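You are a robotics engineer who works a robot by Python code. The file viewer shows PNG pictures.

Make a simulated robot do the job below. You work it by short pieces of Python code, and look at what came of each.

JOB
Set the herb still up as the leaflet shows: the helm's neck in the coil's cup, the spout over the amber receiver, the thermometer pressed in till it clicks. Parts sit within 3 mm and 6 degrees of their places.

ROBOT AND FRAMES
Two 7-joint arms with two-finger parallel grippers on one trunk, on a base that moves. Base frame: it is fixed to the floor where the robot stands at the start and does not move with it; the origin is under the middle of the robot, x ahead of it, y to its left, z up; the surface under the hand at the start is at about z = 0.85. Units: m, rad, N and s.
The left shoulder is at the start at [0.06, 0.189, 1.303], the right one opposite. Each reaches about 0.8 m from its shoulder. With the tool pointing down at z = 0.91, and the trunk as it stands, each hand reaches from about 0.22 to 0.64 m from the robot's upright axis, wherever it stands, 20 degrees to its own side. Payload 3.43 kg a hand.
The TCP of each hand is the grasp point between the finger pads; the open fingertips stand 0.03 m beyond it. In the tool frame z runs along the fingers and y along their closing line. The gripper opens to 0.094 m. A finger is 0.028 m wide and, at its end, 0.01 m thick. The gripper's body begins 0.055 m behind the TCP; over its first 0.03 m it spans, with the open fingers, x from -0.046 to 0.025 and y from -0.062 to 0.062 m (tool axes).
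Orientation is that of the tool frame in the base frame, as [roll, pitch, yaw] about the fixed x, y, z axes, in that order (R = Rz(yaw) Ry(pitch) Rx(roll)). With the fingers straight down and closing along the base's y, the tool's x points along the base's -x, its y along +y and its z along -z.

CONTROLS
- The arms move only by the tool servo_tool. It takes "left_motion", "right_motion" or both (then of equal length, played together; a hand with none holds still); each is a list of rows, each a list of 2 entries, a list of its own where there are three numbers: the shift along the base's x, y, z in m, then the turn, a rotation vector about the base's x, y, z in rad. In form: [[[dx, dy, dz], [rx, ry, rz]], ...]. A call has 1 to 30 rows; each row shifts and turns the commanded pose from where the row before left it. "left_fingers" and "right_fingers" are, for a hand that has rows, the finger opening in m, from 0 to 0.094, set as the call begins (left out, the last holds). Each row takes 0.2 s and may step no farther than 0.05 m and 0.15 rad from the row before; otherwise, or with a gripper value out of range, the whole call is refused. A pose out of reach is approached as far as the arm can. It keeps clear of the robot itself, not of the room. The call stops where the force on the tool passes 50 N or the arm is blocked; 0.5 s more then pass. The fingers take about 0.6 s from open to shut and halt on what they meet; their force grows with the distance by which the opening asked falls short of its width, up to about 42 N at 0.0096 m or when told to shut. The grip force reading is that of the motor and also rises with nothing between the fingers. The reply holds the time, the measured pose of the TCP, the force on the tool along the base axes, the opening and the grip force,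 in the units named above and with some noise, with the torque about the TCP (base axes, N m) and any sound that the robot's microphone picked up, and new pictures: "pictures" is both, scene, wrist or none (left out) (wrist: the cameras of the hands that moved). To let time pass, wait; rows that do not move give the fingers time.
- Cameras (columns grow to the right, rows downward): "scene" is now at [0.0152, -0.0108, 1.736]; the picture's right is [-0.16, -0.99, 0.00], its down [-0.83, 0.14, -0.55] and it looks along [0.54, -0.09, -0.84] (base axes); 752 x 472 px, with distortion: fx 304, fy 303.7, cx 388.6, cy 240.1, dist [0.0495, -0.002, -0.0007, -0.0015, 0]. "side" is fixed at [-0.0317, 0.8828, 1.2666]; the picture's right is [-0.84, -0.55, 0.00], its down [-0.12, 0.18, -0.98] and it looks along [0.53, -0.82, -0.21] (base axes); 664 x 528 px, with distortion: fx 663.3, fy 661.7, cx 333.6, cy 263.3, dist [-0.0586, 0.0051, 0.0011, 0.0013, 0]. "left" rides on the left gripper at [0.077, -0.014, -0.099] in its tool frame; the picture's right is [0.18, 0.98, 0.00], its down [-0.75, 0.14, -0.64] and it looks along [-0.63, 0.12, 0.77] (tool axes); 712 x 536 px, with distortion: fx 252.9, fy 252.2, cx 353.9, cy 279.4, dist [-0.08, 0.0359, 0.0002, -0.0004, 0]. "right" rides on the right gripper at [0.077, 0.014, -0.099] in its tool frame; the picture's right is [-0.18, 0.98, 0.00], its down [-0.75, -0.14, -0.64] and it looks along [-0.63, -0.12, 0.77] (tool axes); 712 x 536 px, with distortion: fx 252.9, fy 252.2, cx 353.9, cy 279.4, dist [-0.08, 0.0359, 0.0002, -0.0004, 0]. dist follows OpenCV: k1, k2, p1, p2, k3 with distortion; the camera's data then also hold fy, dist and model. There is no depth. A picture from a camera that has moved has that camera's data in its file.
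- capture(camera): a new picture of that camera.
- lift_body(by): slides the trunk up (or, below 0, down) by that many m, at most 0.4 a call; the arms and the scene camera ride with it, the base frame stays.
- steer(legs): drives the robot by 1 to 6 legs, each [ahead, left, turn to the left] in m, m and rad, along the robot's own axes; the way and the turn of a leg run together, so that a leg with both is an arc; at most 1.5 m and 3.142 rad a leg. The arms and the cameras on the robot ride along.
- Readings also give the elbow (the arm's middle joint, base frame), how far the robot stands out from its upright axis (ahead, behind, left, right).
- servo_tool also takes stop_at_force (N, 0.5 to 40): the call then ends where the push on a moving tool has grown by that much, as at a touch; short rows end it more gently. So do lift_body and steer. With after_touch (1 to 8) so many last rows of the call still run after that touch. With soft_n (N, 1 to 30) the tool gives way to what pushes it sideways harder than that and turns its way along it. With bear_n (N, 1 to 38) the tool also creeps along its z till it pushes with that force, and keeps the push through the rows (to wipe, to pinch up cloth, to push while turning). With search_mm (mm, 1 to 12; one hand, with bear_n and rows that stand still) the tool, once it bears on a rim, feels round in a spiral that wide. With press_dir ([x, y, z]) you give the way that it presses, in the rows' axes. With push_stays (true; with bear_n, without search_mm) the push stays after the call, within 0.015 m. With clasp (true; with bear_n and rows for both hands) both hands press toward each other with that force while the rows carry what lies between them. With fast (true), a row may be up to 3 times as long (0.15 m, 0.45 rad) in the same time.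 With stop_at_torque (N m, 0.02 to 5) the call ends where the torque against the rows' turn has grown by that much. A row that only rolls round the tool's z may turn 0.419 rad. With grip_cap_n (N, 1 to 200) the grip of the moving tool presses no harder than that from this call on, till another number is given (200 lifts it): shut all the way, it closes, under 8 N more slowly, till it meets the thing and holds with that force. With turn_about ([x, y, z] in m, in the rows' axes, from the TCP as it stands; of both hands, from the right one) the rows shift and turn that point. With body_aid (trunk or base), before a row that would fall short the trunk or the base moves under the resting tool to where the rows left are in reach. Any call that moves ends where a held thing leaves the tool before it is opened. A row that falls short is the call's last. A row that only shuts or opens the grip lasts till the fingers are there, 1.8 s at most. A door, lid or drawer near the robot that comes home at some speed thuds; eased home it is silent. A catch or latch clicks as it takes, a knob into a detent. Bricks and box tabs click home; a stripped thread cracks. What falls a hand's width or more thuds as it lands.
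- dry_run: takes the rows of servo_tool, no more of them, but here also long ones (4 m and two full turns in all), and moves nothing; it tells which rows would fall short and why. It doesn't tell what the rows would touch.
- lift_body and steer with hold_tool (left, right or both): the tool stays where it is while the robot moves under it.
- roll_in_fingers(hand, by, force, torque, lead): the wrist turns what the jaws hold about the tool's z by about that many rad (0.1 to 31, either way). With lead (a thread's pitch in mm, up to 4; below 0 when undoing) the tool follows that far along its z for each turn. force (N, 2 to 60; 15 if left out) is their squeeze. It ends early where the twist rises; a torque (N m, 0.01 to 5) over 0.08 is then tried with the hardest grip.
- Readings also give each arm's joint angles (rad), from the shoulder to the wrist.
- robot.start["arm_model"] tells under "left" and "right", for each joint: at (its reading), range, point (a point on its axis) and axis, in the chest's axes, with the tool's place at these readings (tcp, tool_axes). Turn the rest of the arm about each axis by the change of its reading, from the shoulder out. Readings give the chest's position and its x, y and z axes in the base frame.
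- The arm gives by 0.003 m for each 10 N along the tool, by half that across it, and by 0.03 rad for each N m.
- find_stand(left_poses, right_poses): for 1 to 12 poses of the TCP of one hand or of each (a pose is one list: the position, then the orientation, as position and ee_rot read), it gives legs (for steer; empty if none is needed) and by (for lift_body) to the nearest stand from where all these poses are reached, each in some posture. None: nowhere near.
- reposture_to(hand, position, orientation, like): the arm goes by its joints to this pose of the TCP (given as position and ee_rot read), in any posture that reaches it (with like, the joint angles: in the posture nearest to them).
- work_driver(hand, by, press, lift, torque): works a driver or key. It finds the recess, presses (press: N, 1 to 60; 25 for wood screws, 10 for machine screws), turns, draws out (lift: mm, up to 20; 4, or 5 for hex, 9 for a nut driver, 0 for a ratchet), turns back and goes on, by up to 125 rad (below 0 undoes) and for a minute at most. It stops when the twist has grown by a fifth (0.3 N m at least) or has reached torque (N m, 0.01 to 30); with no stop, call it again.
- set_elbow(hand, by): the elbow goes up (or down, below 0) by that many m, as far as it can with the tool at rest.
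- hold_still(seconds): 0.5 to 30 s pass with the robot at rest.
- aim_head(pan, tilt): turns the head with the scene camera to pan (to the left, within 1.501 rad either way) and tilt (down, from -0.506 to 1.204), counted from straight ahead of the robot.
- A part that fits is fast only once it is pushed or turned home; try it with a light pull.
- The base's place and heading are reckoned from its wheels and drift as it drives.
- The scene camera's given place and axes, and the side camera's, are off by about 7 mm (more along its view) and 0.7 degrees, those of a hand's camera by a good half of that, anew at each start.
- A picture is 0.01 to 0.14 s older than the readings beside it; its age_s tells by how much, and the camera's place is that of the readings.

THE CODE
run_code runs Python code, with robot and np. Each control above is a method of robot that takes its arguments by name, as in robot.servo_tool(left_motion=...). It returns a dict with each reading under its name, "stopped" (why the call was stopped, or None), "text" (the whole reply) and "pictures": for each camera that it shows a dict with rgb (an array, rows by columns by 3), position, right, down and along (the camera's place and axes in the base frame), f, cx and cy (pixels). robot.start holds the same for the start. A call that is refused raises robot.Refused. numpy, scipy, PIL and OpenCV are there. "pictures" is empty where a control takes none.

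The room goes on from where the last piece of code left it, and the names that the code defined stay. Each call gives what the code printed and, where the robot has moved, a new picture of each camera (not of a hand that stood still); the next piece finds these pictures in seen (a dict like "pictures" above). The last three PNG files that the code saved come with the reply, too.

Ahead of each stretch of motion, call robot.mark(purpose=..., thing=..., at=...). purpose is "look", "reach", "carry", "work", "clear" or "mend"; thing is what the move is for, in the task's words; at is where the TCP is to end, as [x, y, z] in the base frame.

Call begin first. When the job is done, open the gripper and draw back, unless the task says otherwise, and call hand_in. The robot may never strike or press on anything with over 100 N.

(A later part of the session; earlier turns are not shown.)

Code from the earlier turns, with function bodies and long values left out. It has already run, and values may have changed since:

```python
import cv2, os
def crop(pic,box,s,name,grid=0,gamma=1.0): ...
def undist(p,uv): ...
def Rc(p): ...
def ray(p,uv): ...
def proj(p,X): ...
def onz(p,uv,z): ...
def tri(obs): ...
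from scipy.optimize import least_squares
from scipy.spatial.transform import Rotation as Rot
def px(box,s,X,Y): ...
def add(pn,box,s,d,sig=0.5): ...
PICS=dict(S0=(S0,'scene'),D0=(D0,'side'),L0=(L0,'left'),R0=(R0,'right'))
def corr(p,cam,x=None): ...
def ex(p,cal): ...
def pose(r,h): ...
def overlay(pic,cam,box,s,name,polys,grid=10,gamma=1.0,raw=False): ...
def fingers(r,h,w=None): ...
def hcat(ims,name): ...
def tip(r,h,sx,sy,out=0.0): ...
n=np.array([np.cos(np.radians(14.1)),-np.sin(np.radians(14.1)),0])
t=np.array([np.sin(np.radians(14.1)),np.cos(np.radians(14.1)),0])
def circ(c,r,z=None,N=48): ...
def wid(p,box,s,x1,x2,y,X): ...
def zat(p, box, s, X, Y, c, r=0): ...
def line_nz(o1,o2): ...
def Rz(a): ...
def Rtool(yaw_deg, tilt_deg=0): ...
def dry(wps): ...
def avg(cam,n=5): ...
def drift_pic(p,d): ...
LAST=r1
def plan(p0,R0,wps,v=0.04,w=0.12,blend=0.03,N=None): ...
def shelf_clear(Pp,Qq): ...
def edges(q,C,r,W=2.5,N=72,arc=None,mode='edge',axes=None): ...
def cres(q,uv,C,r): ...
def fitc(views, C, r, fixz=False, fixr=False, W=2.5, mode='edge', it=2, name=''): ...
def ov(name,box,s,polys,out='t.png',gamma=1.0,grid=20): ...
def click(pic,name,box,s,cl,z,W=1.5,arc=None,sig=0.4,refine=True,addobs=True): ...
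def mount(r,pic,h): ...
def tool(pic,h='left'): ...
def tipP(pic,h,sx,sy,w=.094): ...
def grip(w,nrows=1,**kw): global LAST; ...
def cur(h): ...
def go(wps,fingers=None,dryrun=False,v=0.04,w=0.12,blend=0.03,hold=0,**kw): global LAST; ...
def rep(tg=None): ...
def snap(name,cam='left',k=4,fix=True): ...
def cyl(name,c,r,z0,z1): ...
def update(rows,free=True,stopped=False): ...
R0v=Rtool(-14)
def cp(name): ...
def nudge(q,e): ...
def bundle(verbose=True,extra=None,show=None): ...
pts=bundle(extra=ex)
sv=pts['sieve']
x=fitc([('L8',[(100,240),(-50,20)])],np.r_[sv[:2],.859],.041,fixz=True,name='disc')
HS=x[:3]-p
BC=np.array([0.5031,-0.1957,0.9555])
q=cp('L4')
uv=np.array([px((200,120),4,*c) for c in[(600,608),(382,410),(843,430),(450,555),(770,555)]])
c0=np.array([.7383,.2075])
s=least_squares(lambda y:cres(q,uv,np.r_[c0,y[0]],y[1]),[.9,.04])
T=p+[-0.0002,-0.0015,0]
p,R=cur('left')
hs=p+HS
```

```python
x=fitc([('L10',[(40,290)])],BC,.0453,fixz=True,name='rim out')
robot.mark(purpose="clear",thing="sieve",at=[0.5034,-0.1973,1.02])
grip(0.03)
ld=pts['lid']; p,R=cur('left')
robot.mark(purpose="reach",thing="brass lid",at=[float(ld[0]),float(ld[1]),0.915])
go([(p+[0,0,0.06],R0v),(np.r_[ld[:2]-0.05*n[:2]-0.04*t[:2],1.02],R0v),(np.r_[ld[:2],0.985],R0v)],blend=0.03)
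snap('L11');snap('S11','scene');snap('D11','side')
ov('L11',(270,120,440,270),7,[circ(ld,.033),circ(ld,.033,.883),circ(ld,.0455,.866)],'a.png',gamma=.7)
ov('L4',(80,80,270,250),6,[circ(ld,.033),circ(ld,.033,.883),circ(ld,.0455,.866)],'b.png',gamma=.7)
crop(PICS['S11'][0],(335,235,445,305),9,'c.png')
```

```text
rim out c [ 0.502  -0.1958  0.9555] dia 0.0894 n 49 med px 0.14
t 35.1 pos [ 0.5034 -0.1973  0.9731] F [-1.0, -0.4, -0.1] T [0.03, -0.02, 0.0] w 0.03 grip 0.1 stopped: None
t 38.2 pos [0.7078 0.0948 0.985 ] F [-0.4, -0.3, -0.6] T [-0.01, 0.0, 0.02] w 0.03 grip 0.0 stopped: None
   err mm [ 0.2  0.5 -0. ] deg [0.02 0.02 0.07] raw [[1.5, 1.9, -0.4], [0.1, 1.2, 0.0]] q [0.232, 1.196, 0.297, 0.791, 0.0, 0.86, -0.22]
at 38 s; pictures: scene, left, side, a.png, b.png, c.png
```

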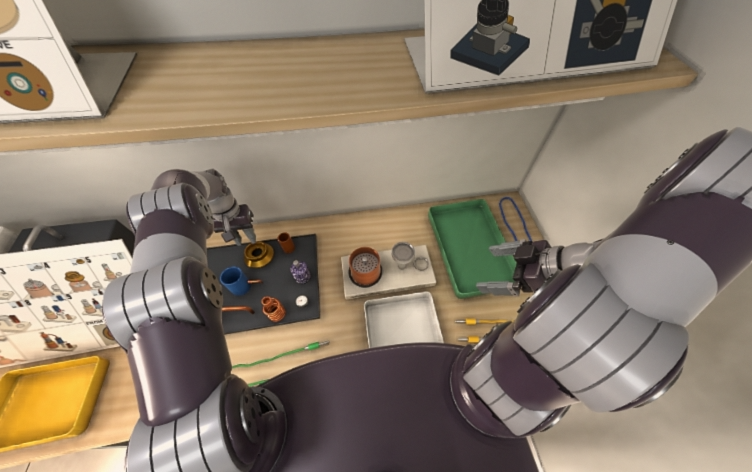

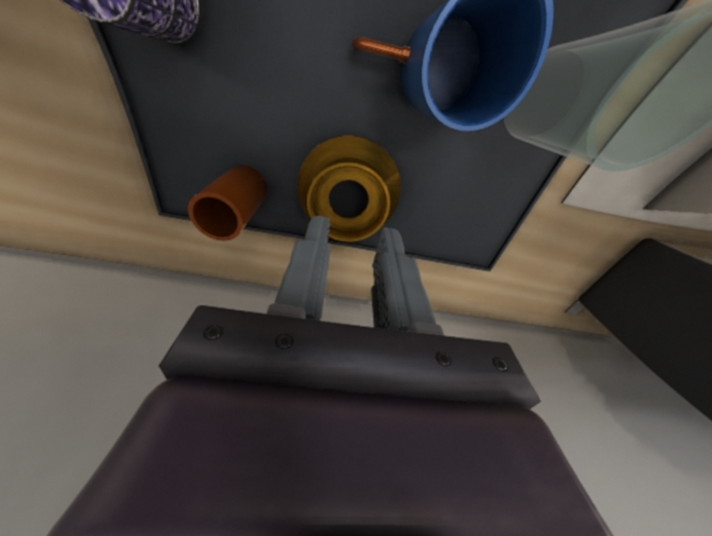

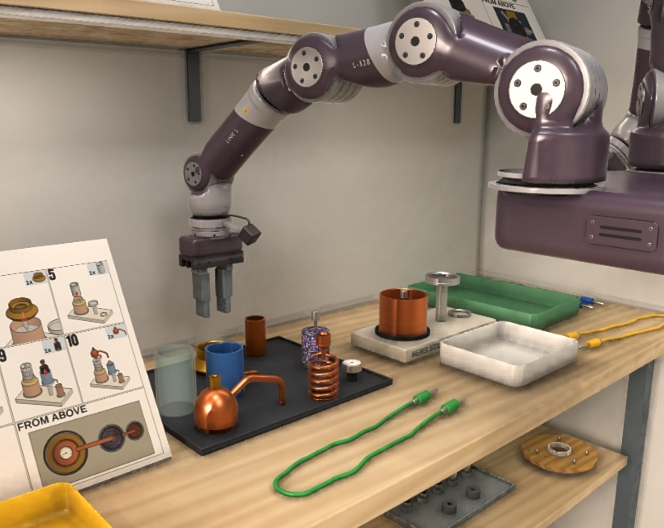

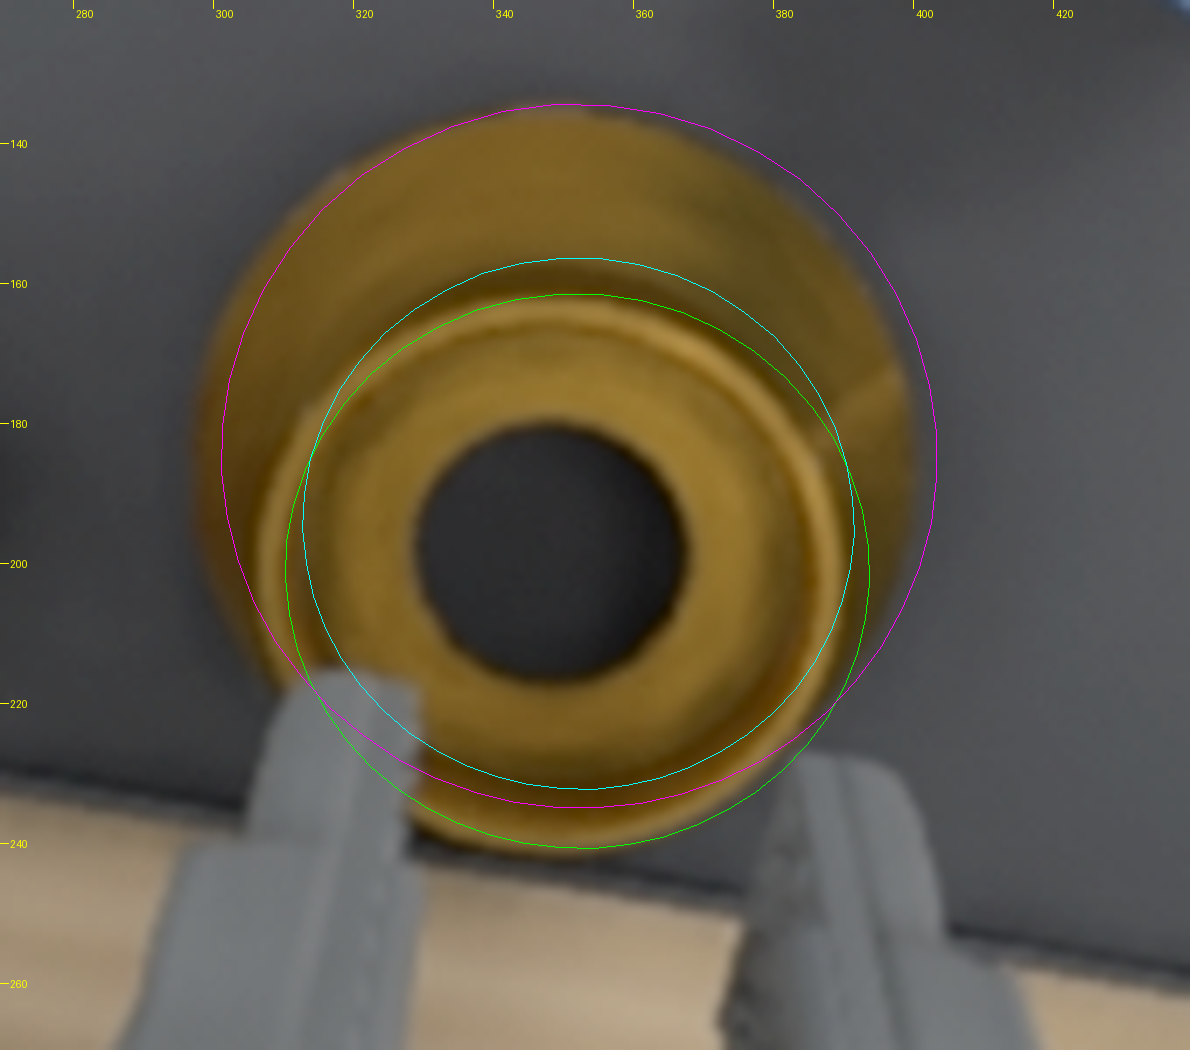

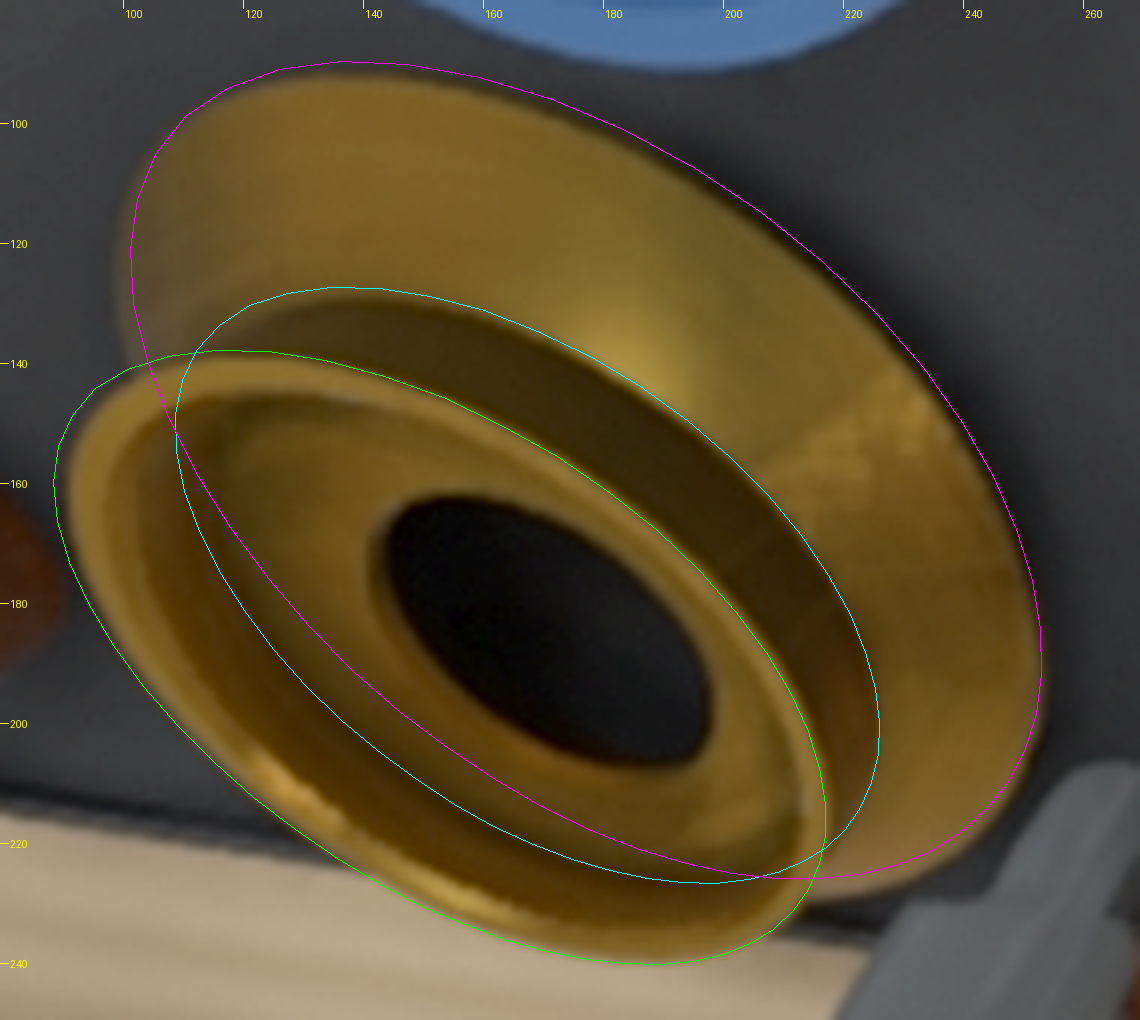

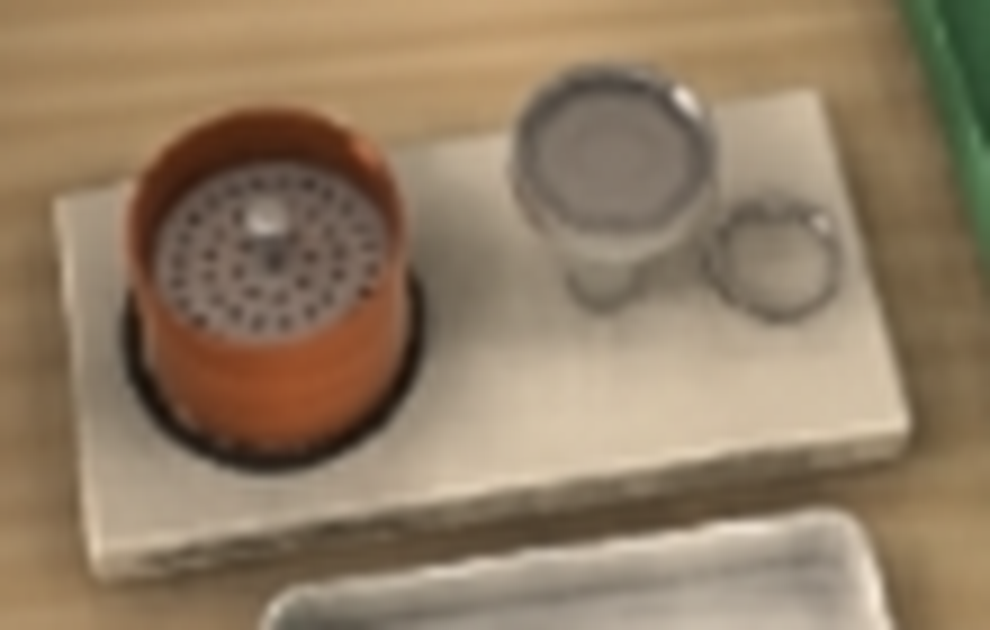

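```python
xl=click('L11','lid',(270,120),7,[(258,560),(548,297),(840,570),(555,856)],.898,addobs=True)
xr=fitc(['L11'],pts['recv']-0.003*t,.0183,fixz=True,W=3,name='recv'); 
G=np.r_[xl[:2],0.9165]
go([(G+[0,0,0.04],R0v),(G,R0v)],fingers=0.082,v=0.018,blend=0.02)
snap('L12'); p,R=cur('left')
x=fitc([('L12',[(100,240),(-60,30)])],xl[:3],.033,fixz=True,W=3,name='lid'); print((x[:3]-p)*1e3)
ov('L12',(240,140,470,330),5,[circ(x[:3],x[3]),circ(x[:3],.033,.883)]+fingers({'left_position':p,'left_ee_rot':Rot.from_matrix(R).as_euler('xyz'),'left_gripper_width':LAST['left_gripper_width']},'left'),'a.png',gamma=.7)
```

```text
lid clicks [0.7081 0.091  0.898 ] 0.0664
   refined c [0.7079 0.0911 0.898 ] dia 0.0663 n 68 med px 0.1
recv c [ 0.6986 -0.0029  0.9254] dia 0.0378 n 70 med px 0.14
t 40.6 pos [0.7077 0.0911 0.9166] F [-0.1, -0.9, 0.1] T [0.02, -0.01, -0.01] w 0.0815 grip 0.0 stopped: None
   err mm [-0.2 -0.   0.1] deg [-0.01 -0.06 -0.01] raw [[-0.1, 1.3, -0.6], [-1.5, -1.4, 1.4]] q [0.222, 1.417, 0.246, 0.648, 0.003, 0.826, -0.216]
lid c [0.7073 0.0923 0.898 ] dia 0.0634 n 42 med px 0.39
[ -0.38136003   1.15774722 -18.59484359]
at 41 s; pictures: scene, left, side, a.png
```

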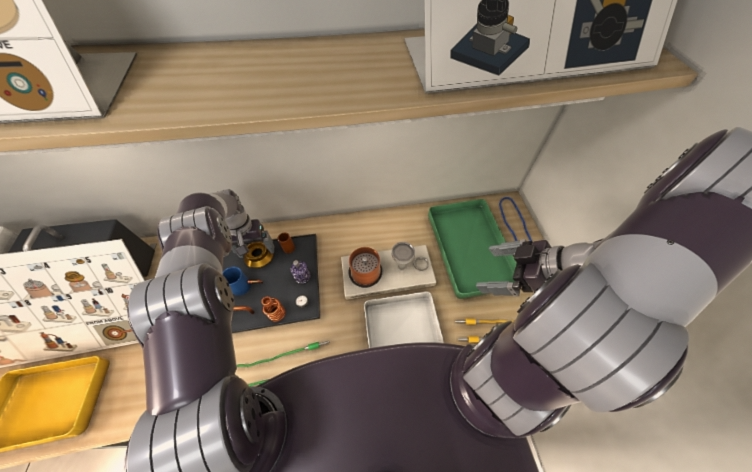

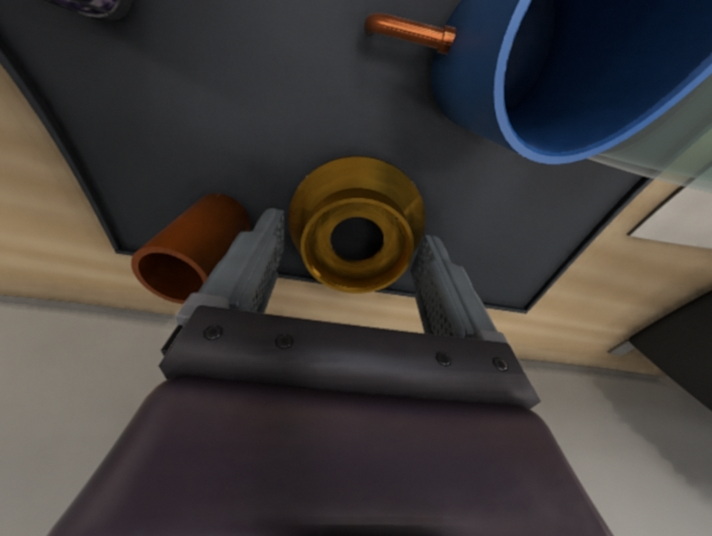

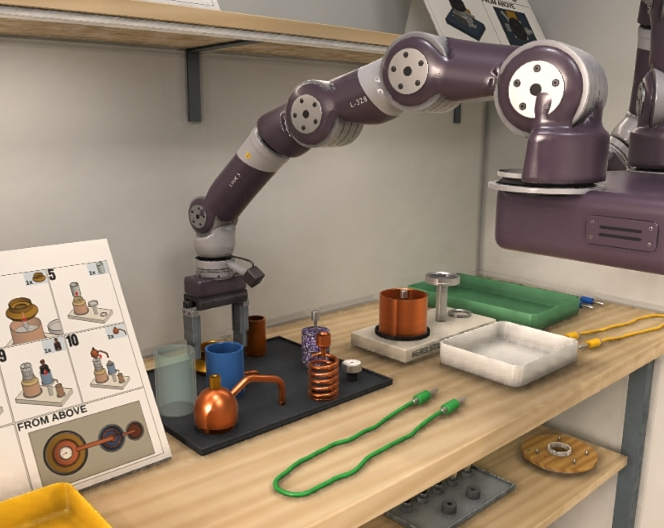

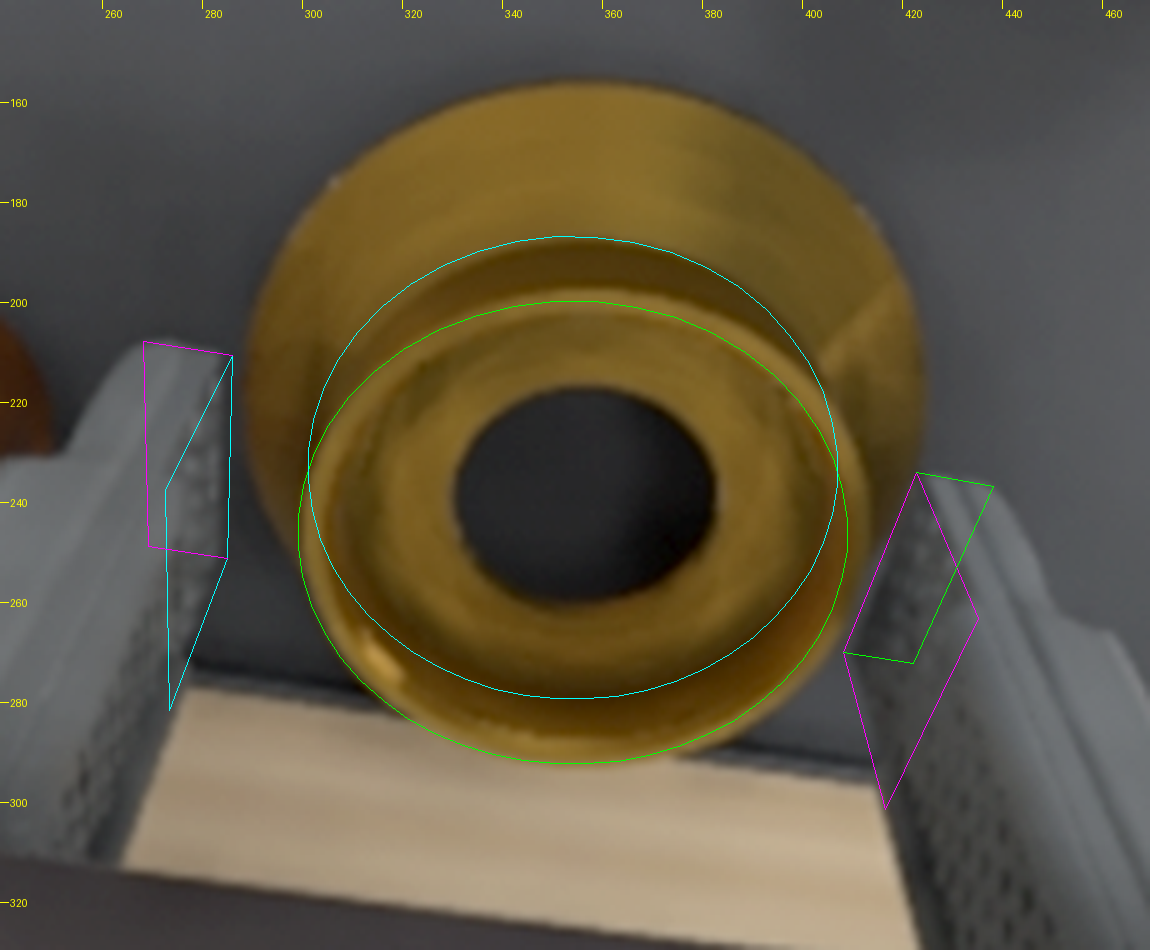

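```python
grip(0.0,grip_cap_n=30)
snap('L13'); p,R=cur('left')
x=fitc([('L13',[(110,230),(-50,20)])],np.r_[p[:2]-0.0003*n[:2],.898],.0333,fixz=True,W=2,name='lid'); print((x[:3]-p)*1e3); HL=x[:3]-p
x2=fitc([('L13',[(90,240)])],np.r_[x[:2],.866],.0455,fixz=True,W=3,name='skirt')
ov('L13',(240,140,470,330),5,[circ(x[:3],x[3]),circ(x2[:3],x2[3])],'a.png',gamma=.7)
```

```text
t 42.0 pos [0.7077 0.0911 0.9166] F [0.2, 0.2, 0.8] T [-0.01, -0.04, -0.02] w 0.0655 grip 25.9 stopped: None
lid c [0.706  0.0912 0.898 ] dia 0.0651 n 35 med px 0.09
[ -1.65801385   0.03805041 -18.59484359]
skirt c [0.7078 0.0907 0.866 ] dia 0.0925 n 30 med px 0.14
at 42 s; pictures: scene, left, side, a.png
```

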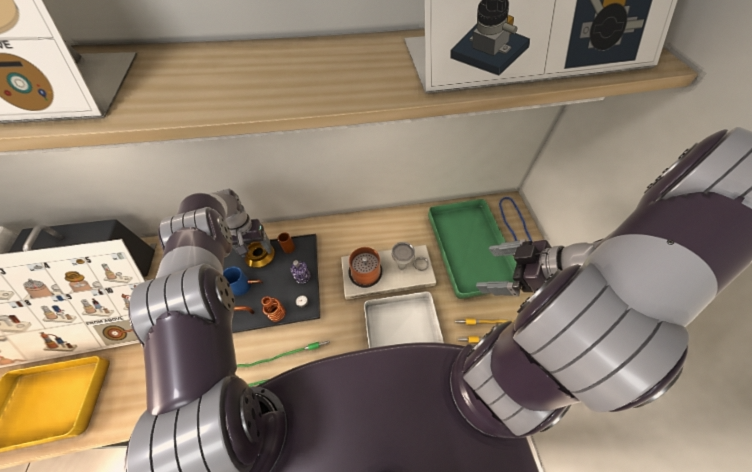

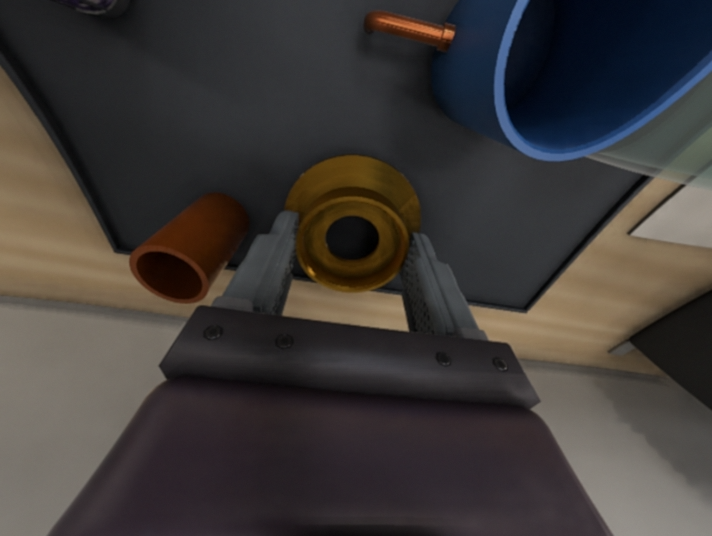

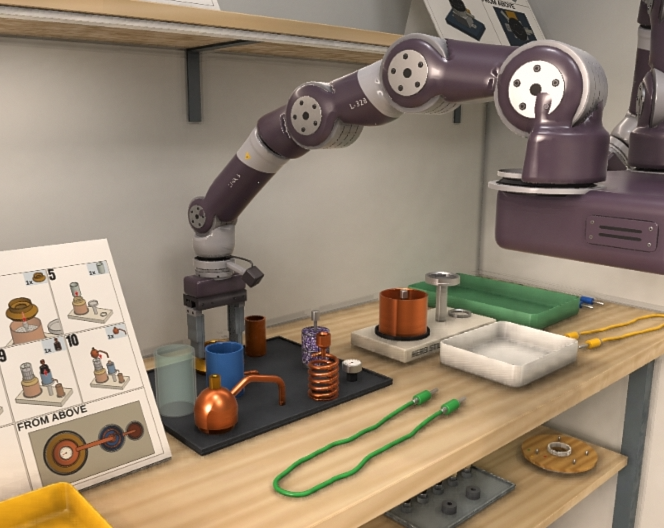

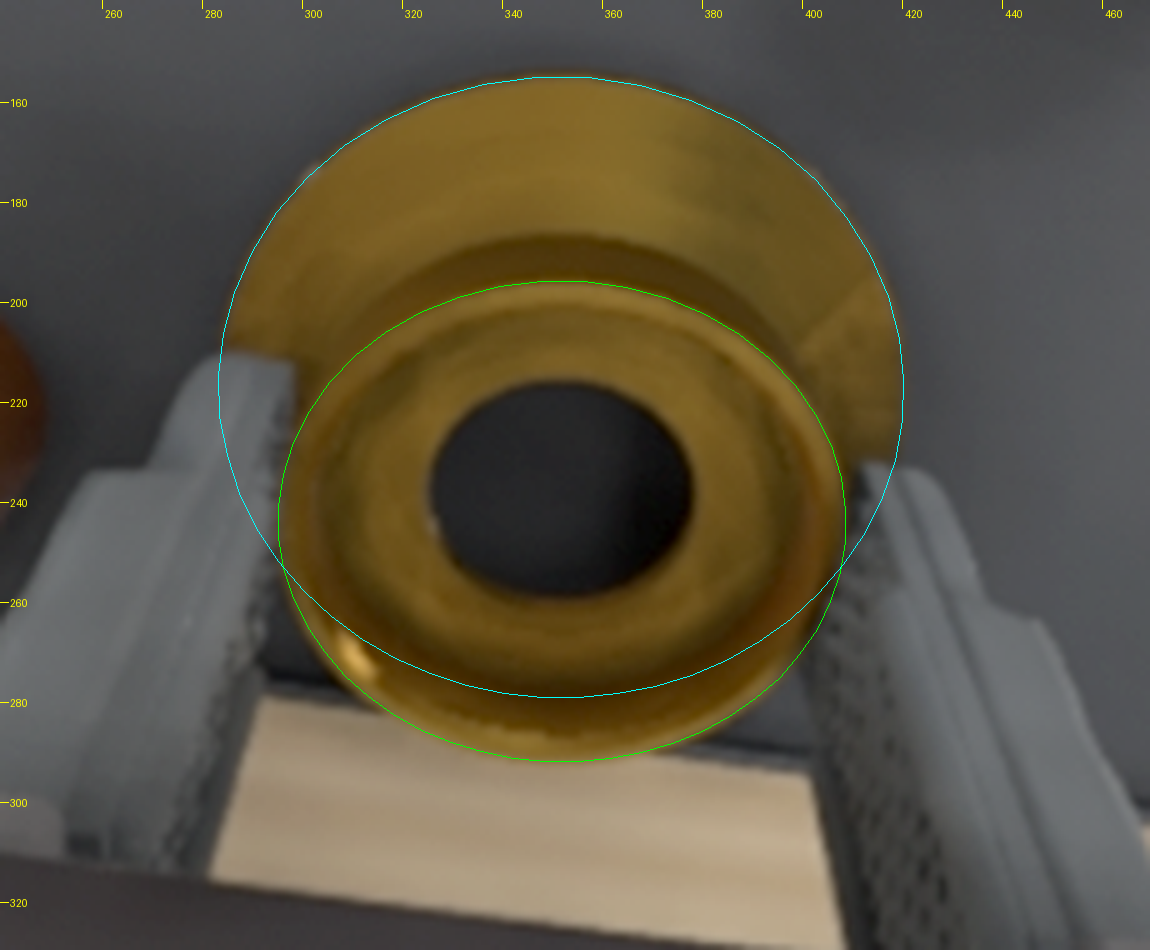

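```python
HL=np.array([-0.0006,0.0,-0.0203]); BC=np.array([0.5027,-0.1963,0.9555])
p,R=cur('left'); T=np.r_[BC[:2]-HL[:2],1.033]
robot.mark(purpose="carry",thing="brass lid",at=[float(T[0]),float(T[1]),1.008])
go([(p+[0,0,0.06],R0v),(p+[-0.02,0.0,0.128],R0v),(np.r_[T[:2],1.05],R0v),(T,R0v)],blend=0.025)
snap('L14');snap('R14','right');snap('D14','side'); p,R=cur('left'); hl=p+HL
pl=[circ(hl,.033),circ(hl,.046,hl[2]-.031),circ(BC,.0453)]
ov('L14',(250,110,460,310),5,pl+[circ(pts['ring'],.0515)],'b.png',gamma=.7)
hcat([ov('D14',(365,240,445,320),8,pl,grid=10),ov('R14',(340,160,430,250),7.1,pl,grid=10)],'a.png'); os.remove('t.png')
```

```text
t 45.3 pos [ 0.5036 -0.1965  1.0332] F [0.2, 0.9, -1.4] T [-0.02, 0.01, -0.01] w 0.0655 grip 25.2 stopped: None
   err mm [ 0.3 -0.2  0.2] deg [0.   0.01 0.  ] raw [[1.7, -0.4, 0.5], [1.4, -1.7, 1.3]] q [-0.489, 0.714, 0.545, 1.265, 0.002, 0.614, 0.496]
at 45 s; pictures: scene, left, side, b.png, a.png
```

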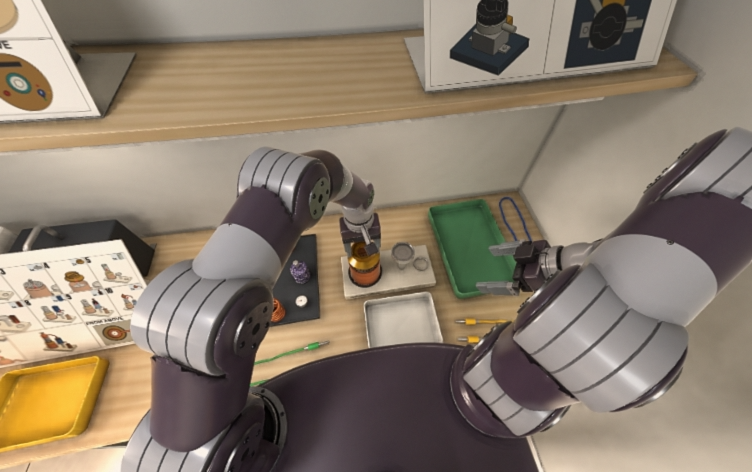

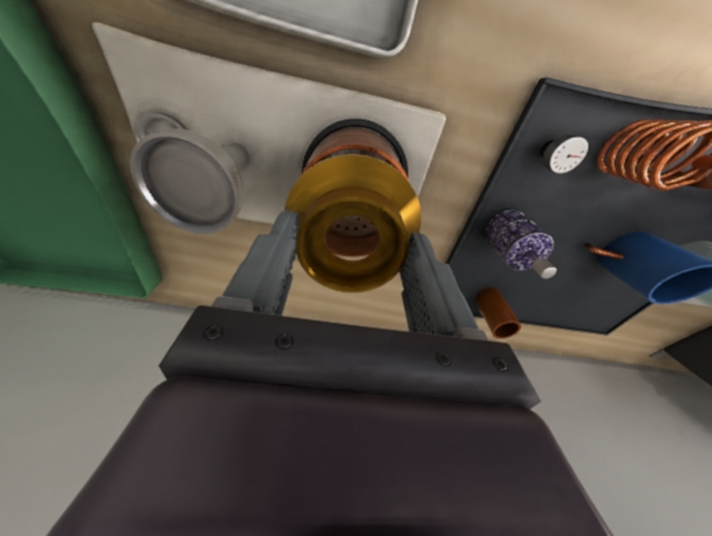

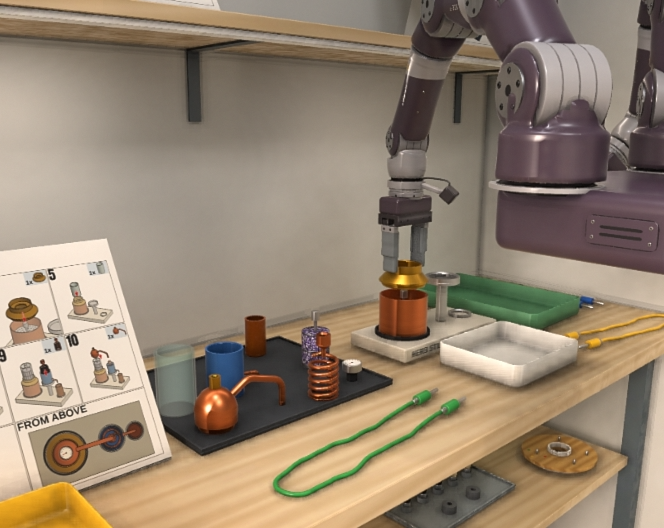

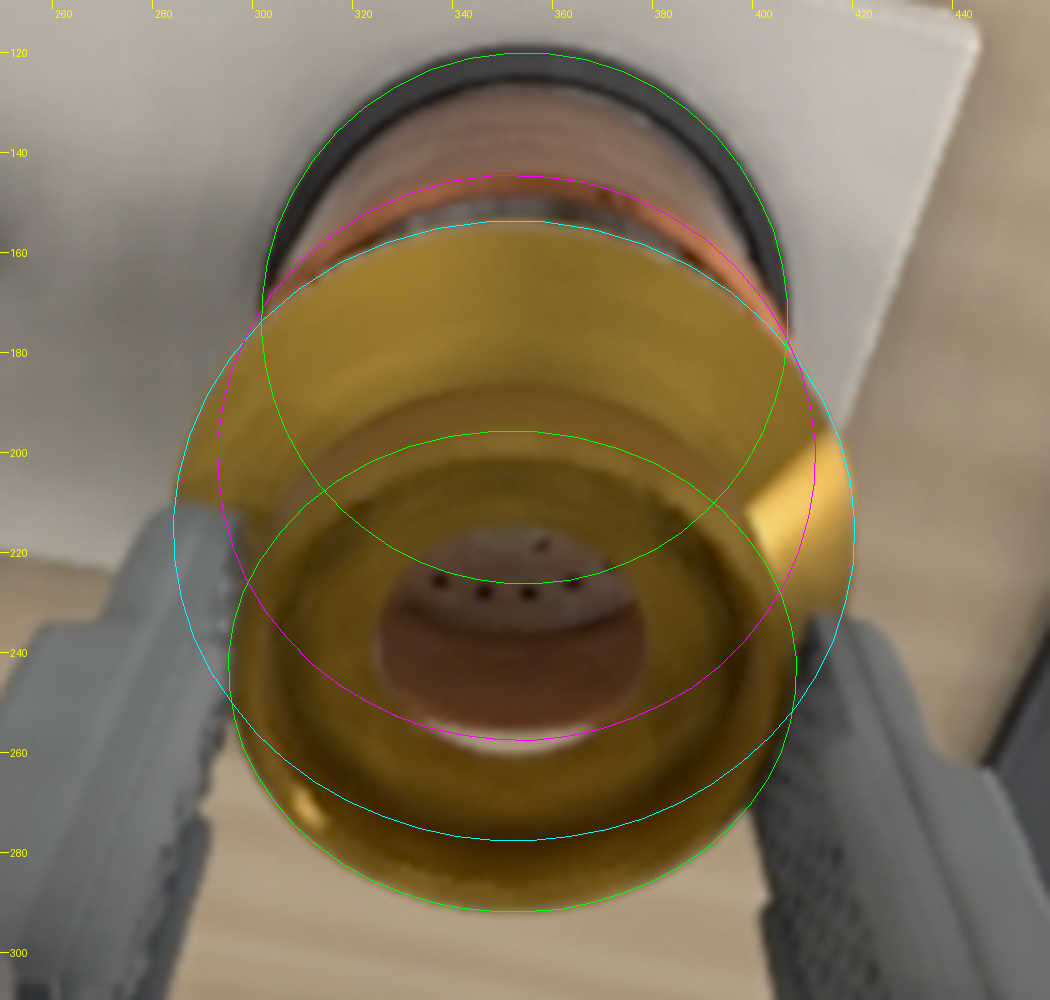

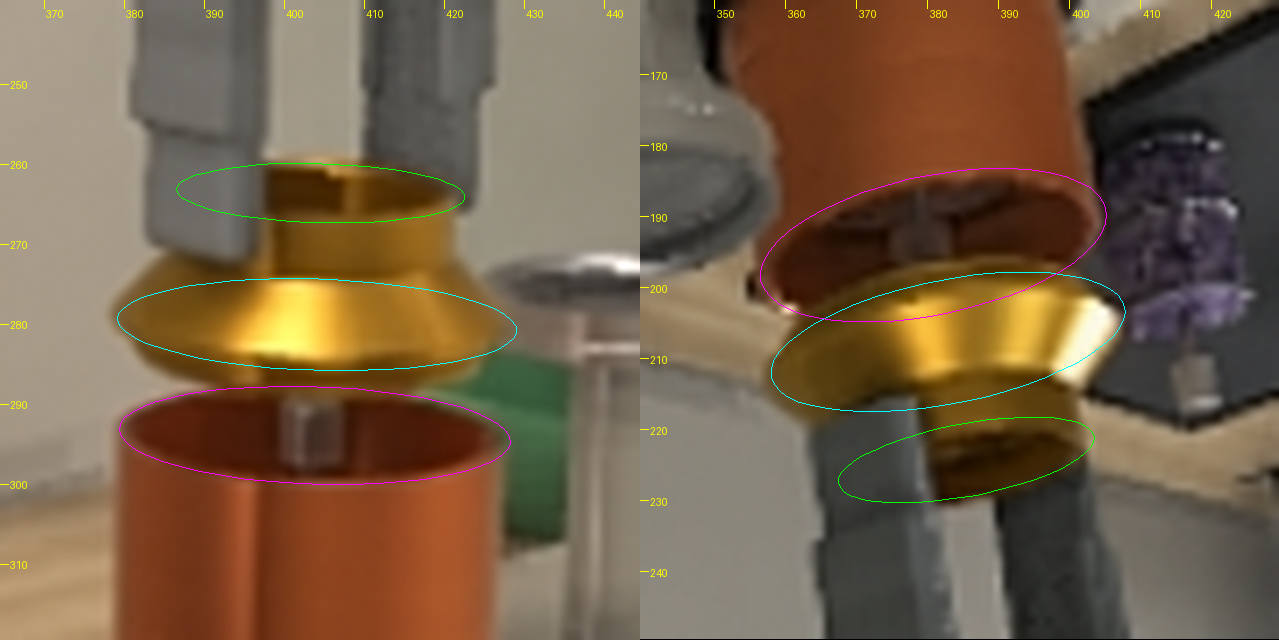

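```python
xo=fitc([('L14',[(110,220),(-30,0)])],BC,.045,fixz=True,W=3,name='rim out')
xg=fitc([('L14',[(90,240)])],pts['ring'],.0515,fixz=True,fixr=True,W=3,name='ring')
print(hl)
d=(xo[:2]-hl[:2]); print(d*1e3)
d=np.clip(d,-0.0015,0.0015)
p,R=cur('left'); T=p+np.r_[d,0]
go([(np.r_[T[:2],1.027],R0v),(np.r_[T[:2],1.002],R0v)],v=0.004,blend=0.003,stop_at_force=5)
snap('L15');snap('R15','right');snap('D15','side'); p,R=cur('left'); hl=p+HL; print(hl)
hcat([ov('D15',(365,250,445,330),8,[],grid=10),ov('R15',(340,150,430,240),7.1,[],grid=10)],'a.png'); os.remove('t.png')
```

```text
rim out c [ 0.5038 -0.196   0.9555] dia 0.0929 n 24 med px 0.2
ring c [ 0.5018 -0.1948  0.8856] dia 0.103 n 30 med px 0.19
[ 0.50304587 -0.1965281   1.0129005 ]
[0.74671422 0.51562931]
t 47.7 pos [ 0.5044 -0.1961  1.0081] F [0.3, -0.4, -0.2] T [0.0, 0.01, 0.04] w 0.0655 grip 25.7 stopped: stopped in row 10 (left hand): the force on the tool changed by as much as was asked; the commanded pose now lies on the row's line, as far along as the tool got
   err mm [-0.  -0.1  6.1] deg [ 0.01 -0.01 -0.  ] raw [[0.1, -0.4, -0.0], [-0.3, -0.1, 0.0]] q [-0.487, 0.777, 0.557, 1.232, 0.002, 0.574, 0.494]
    stopped in row 10 (left hand): the force on the tool changed by as much as was asked; the commanded pose now lies on the row's line, as far along as the tool got
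[ 0.50376048 -0.19610078  0.98780467]
at 48 s; pictures: scene, left, side, a.png
```

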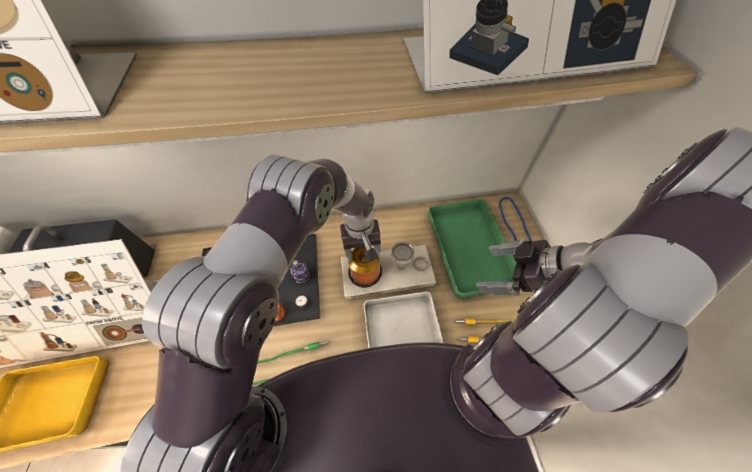

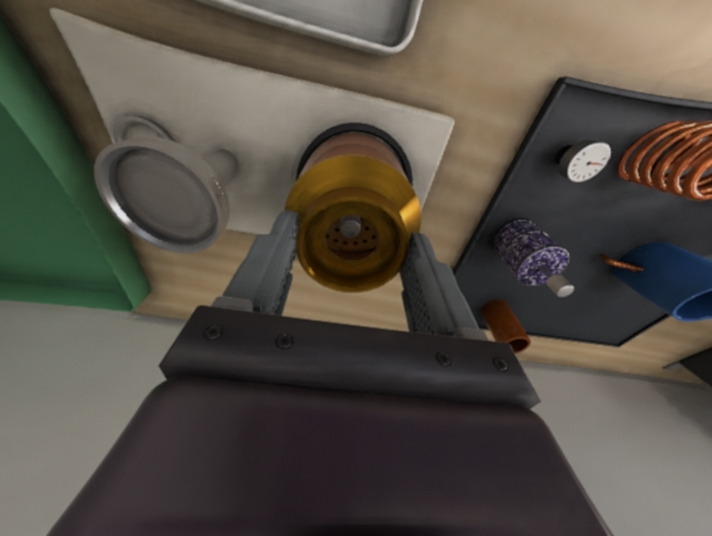

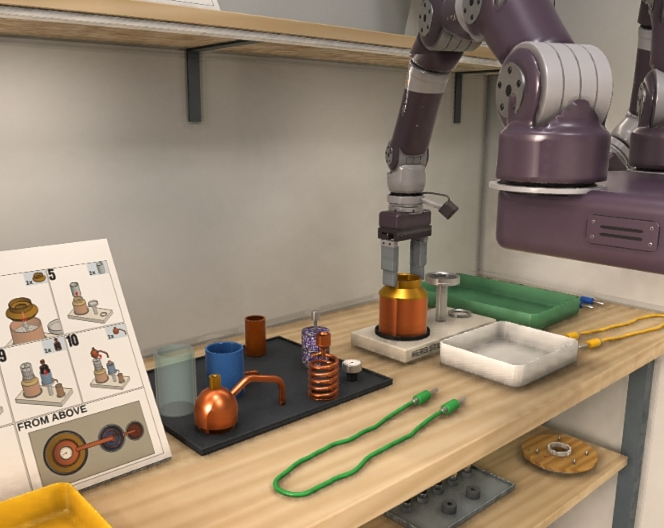

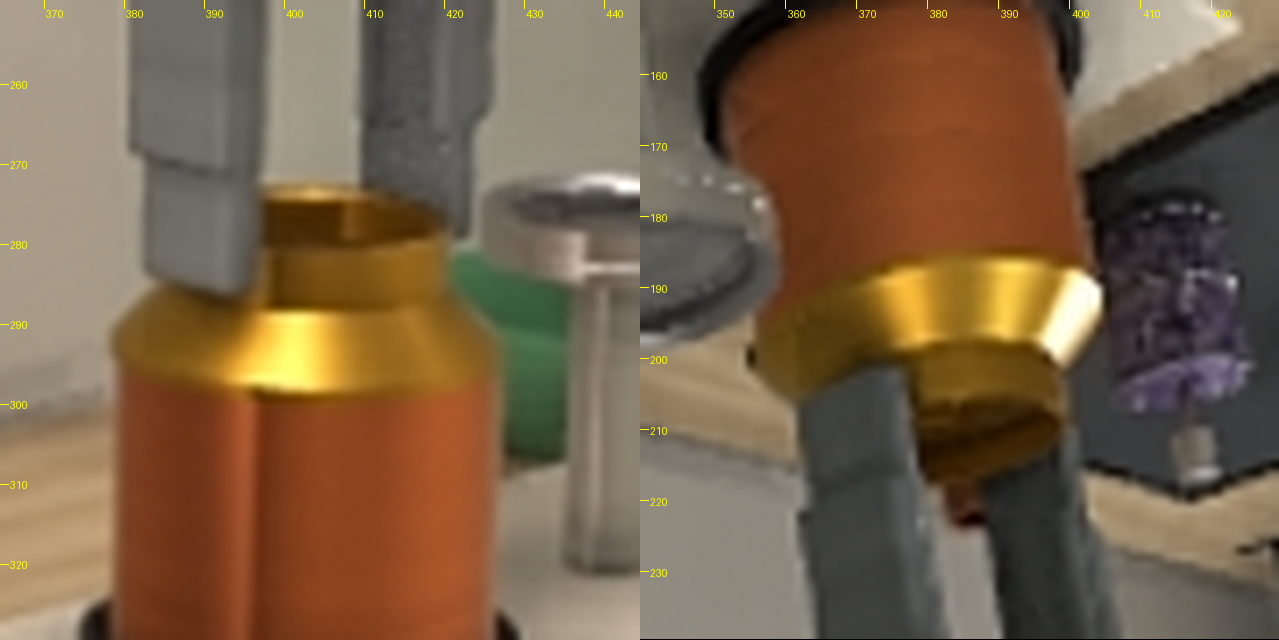

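```python
LC=np.array([0.5033,-0.1962,0.9878])
robot.mark(purpose="clear",thing="brass lid",at=[0.5044,-0.1961,1.05])
grip(0.076)
gl=pts['glass']; p,R=cur('left')
robot.mark(purpose="reach",thing="glass column",at=[float(gl[0]),float(gl[1]),0.953])
go([(p+[0,0,0.045],R0v),(np.r_[gl[:2]-0.04*t[:2],1.03],R0v),(np.r_[gl[:2],1.005],R0v)],blend=0.025)
snap('L16');snap('D16','side');snap('R16','right')
ov('L16',(190,90,470,290),5,[circ(gl,.0295),circ(gl,.0295,.856),circ(pts['blue'],.03)],'a.png',gamma=.8)
hcat([ov('D16',(365,255,445,345),8,[circ(LC,.033)],grid=10),ov('R16',(340,135,430,235),7.1,[circ(LC,.033)],grid=10)],'b.png'); os.remove('t.png')
```

```text
t 48.6 pos [ 0.5044 -0.1961  1.0081] F [0.2, 0.1, -0.6] T [0.01, -0.04, -0.02] w 0.0765 grip 0.1 stopped: None
t 52.6 pos [0.6464 0.2447 1.0051] F [0.5, -0.1, -0.3] T [0.03, 0.01, 0.02] w 0.0765 grip 0.1 stopped: None
   err mm [-0.3 -0.3  0.1] deg [ 0.02  0.02 -0.  ] raw [[-0.4, -0.2, 0.4], [-1.4, -2.0, 0.2]] q [0.532, 0.939, 0.445, 1.052, 0.0, 0.705, -0.524]
at 53 s; pictures: scene, left, side, a.png, b.png
```

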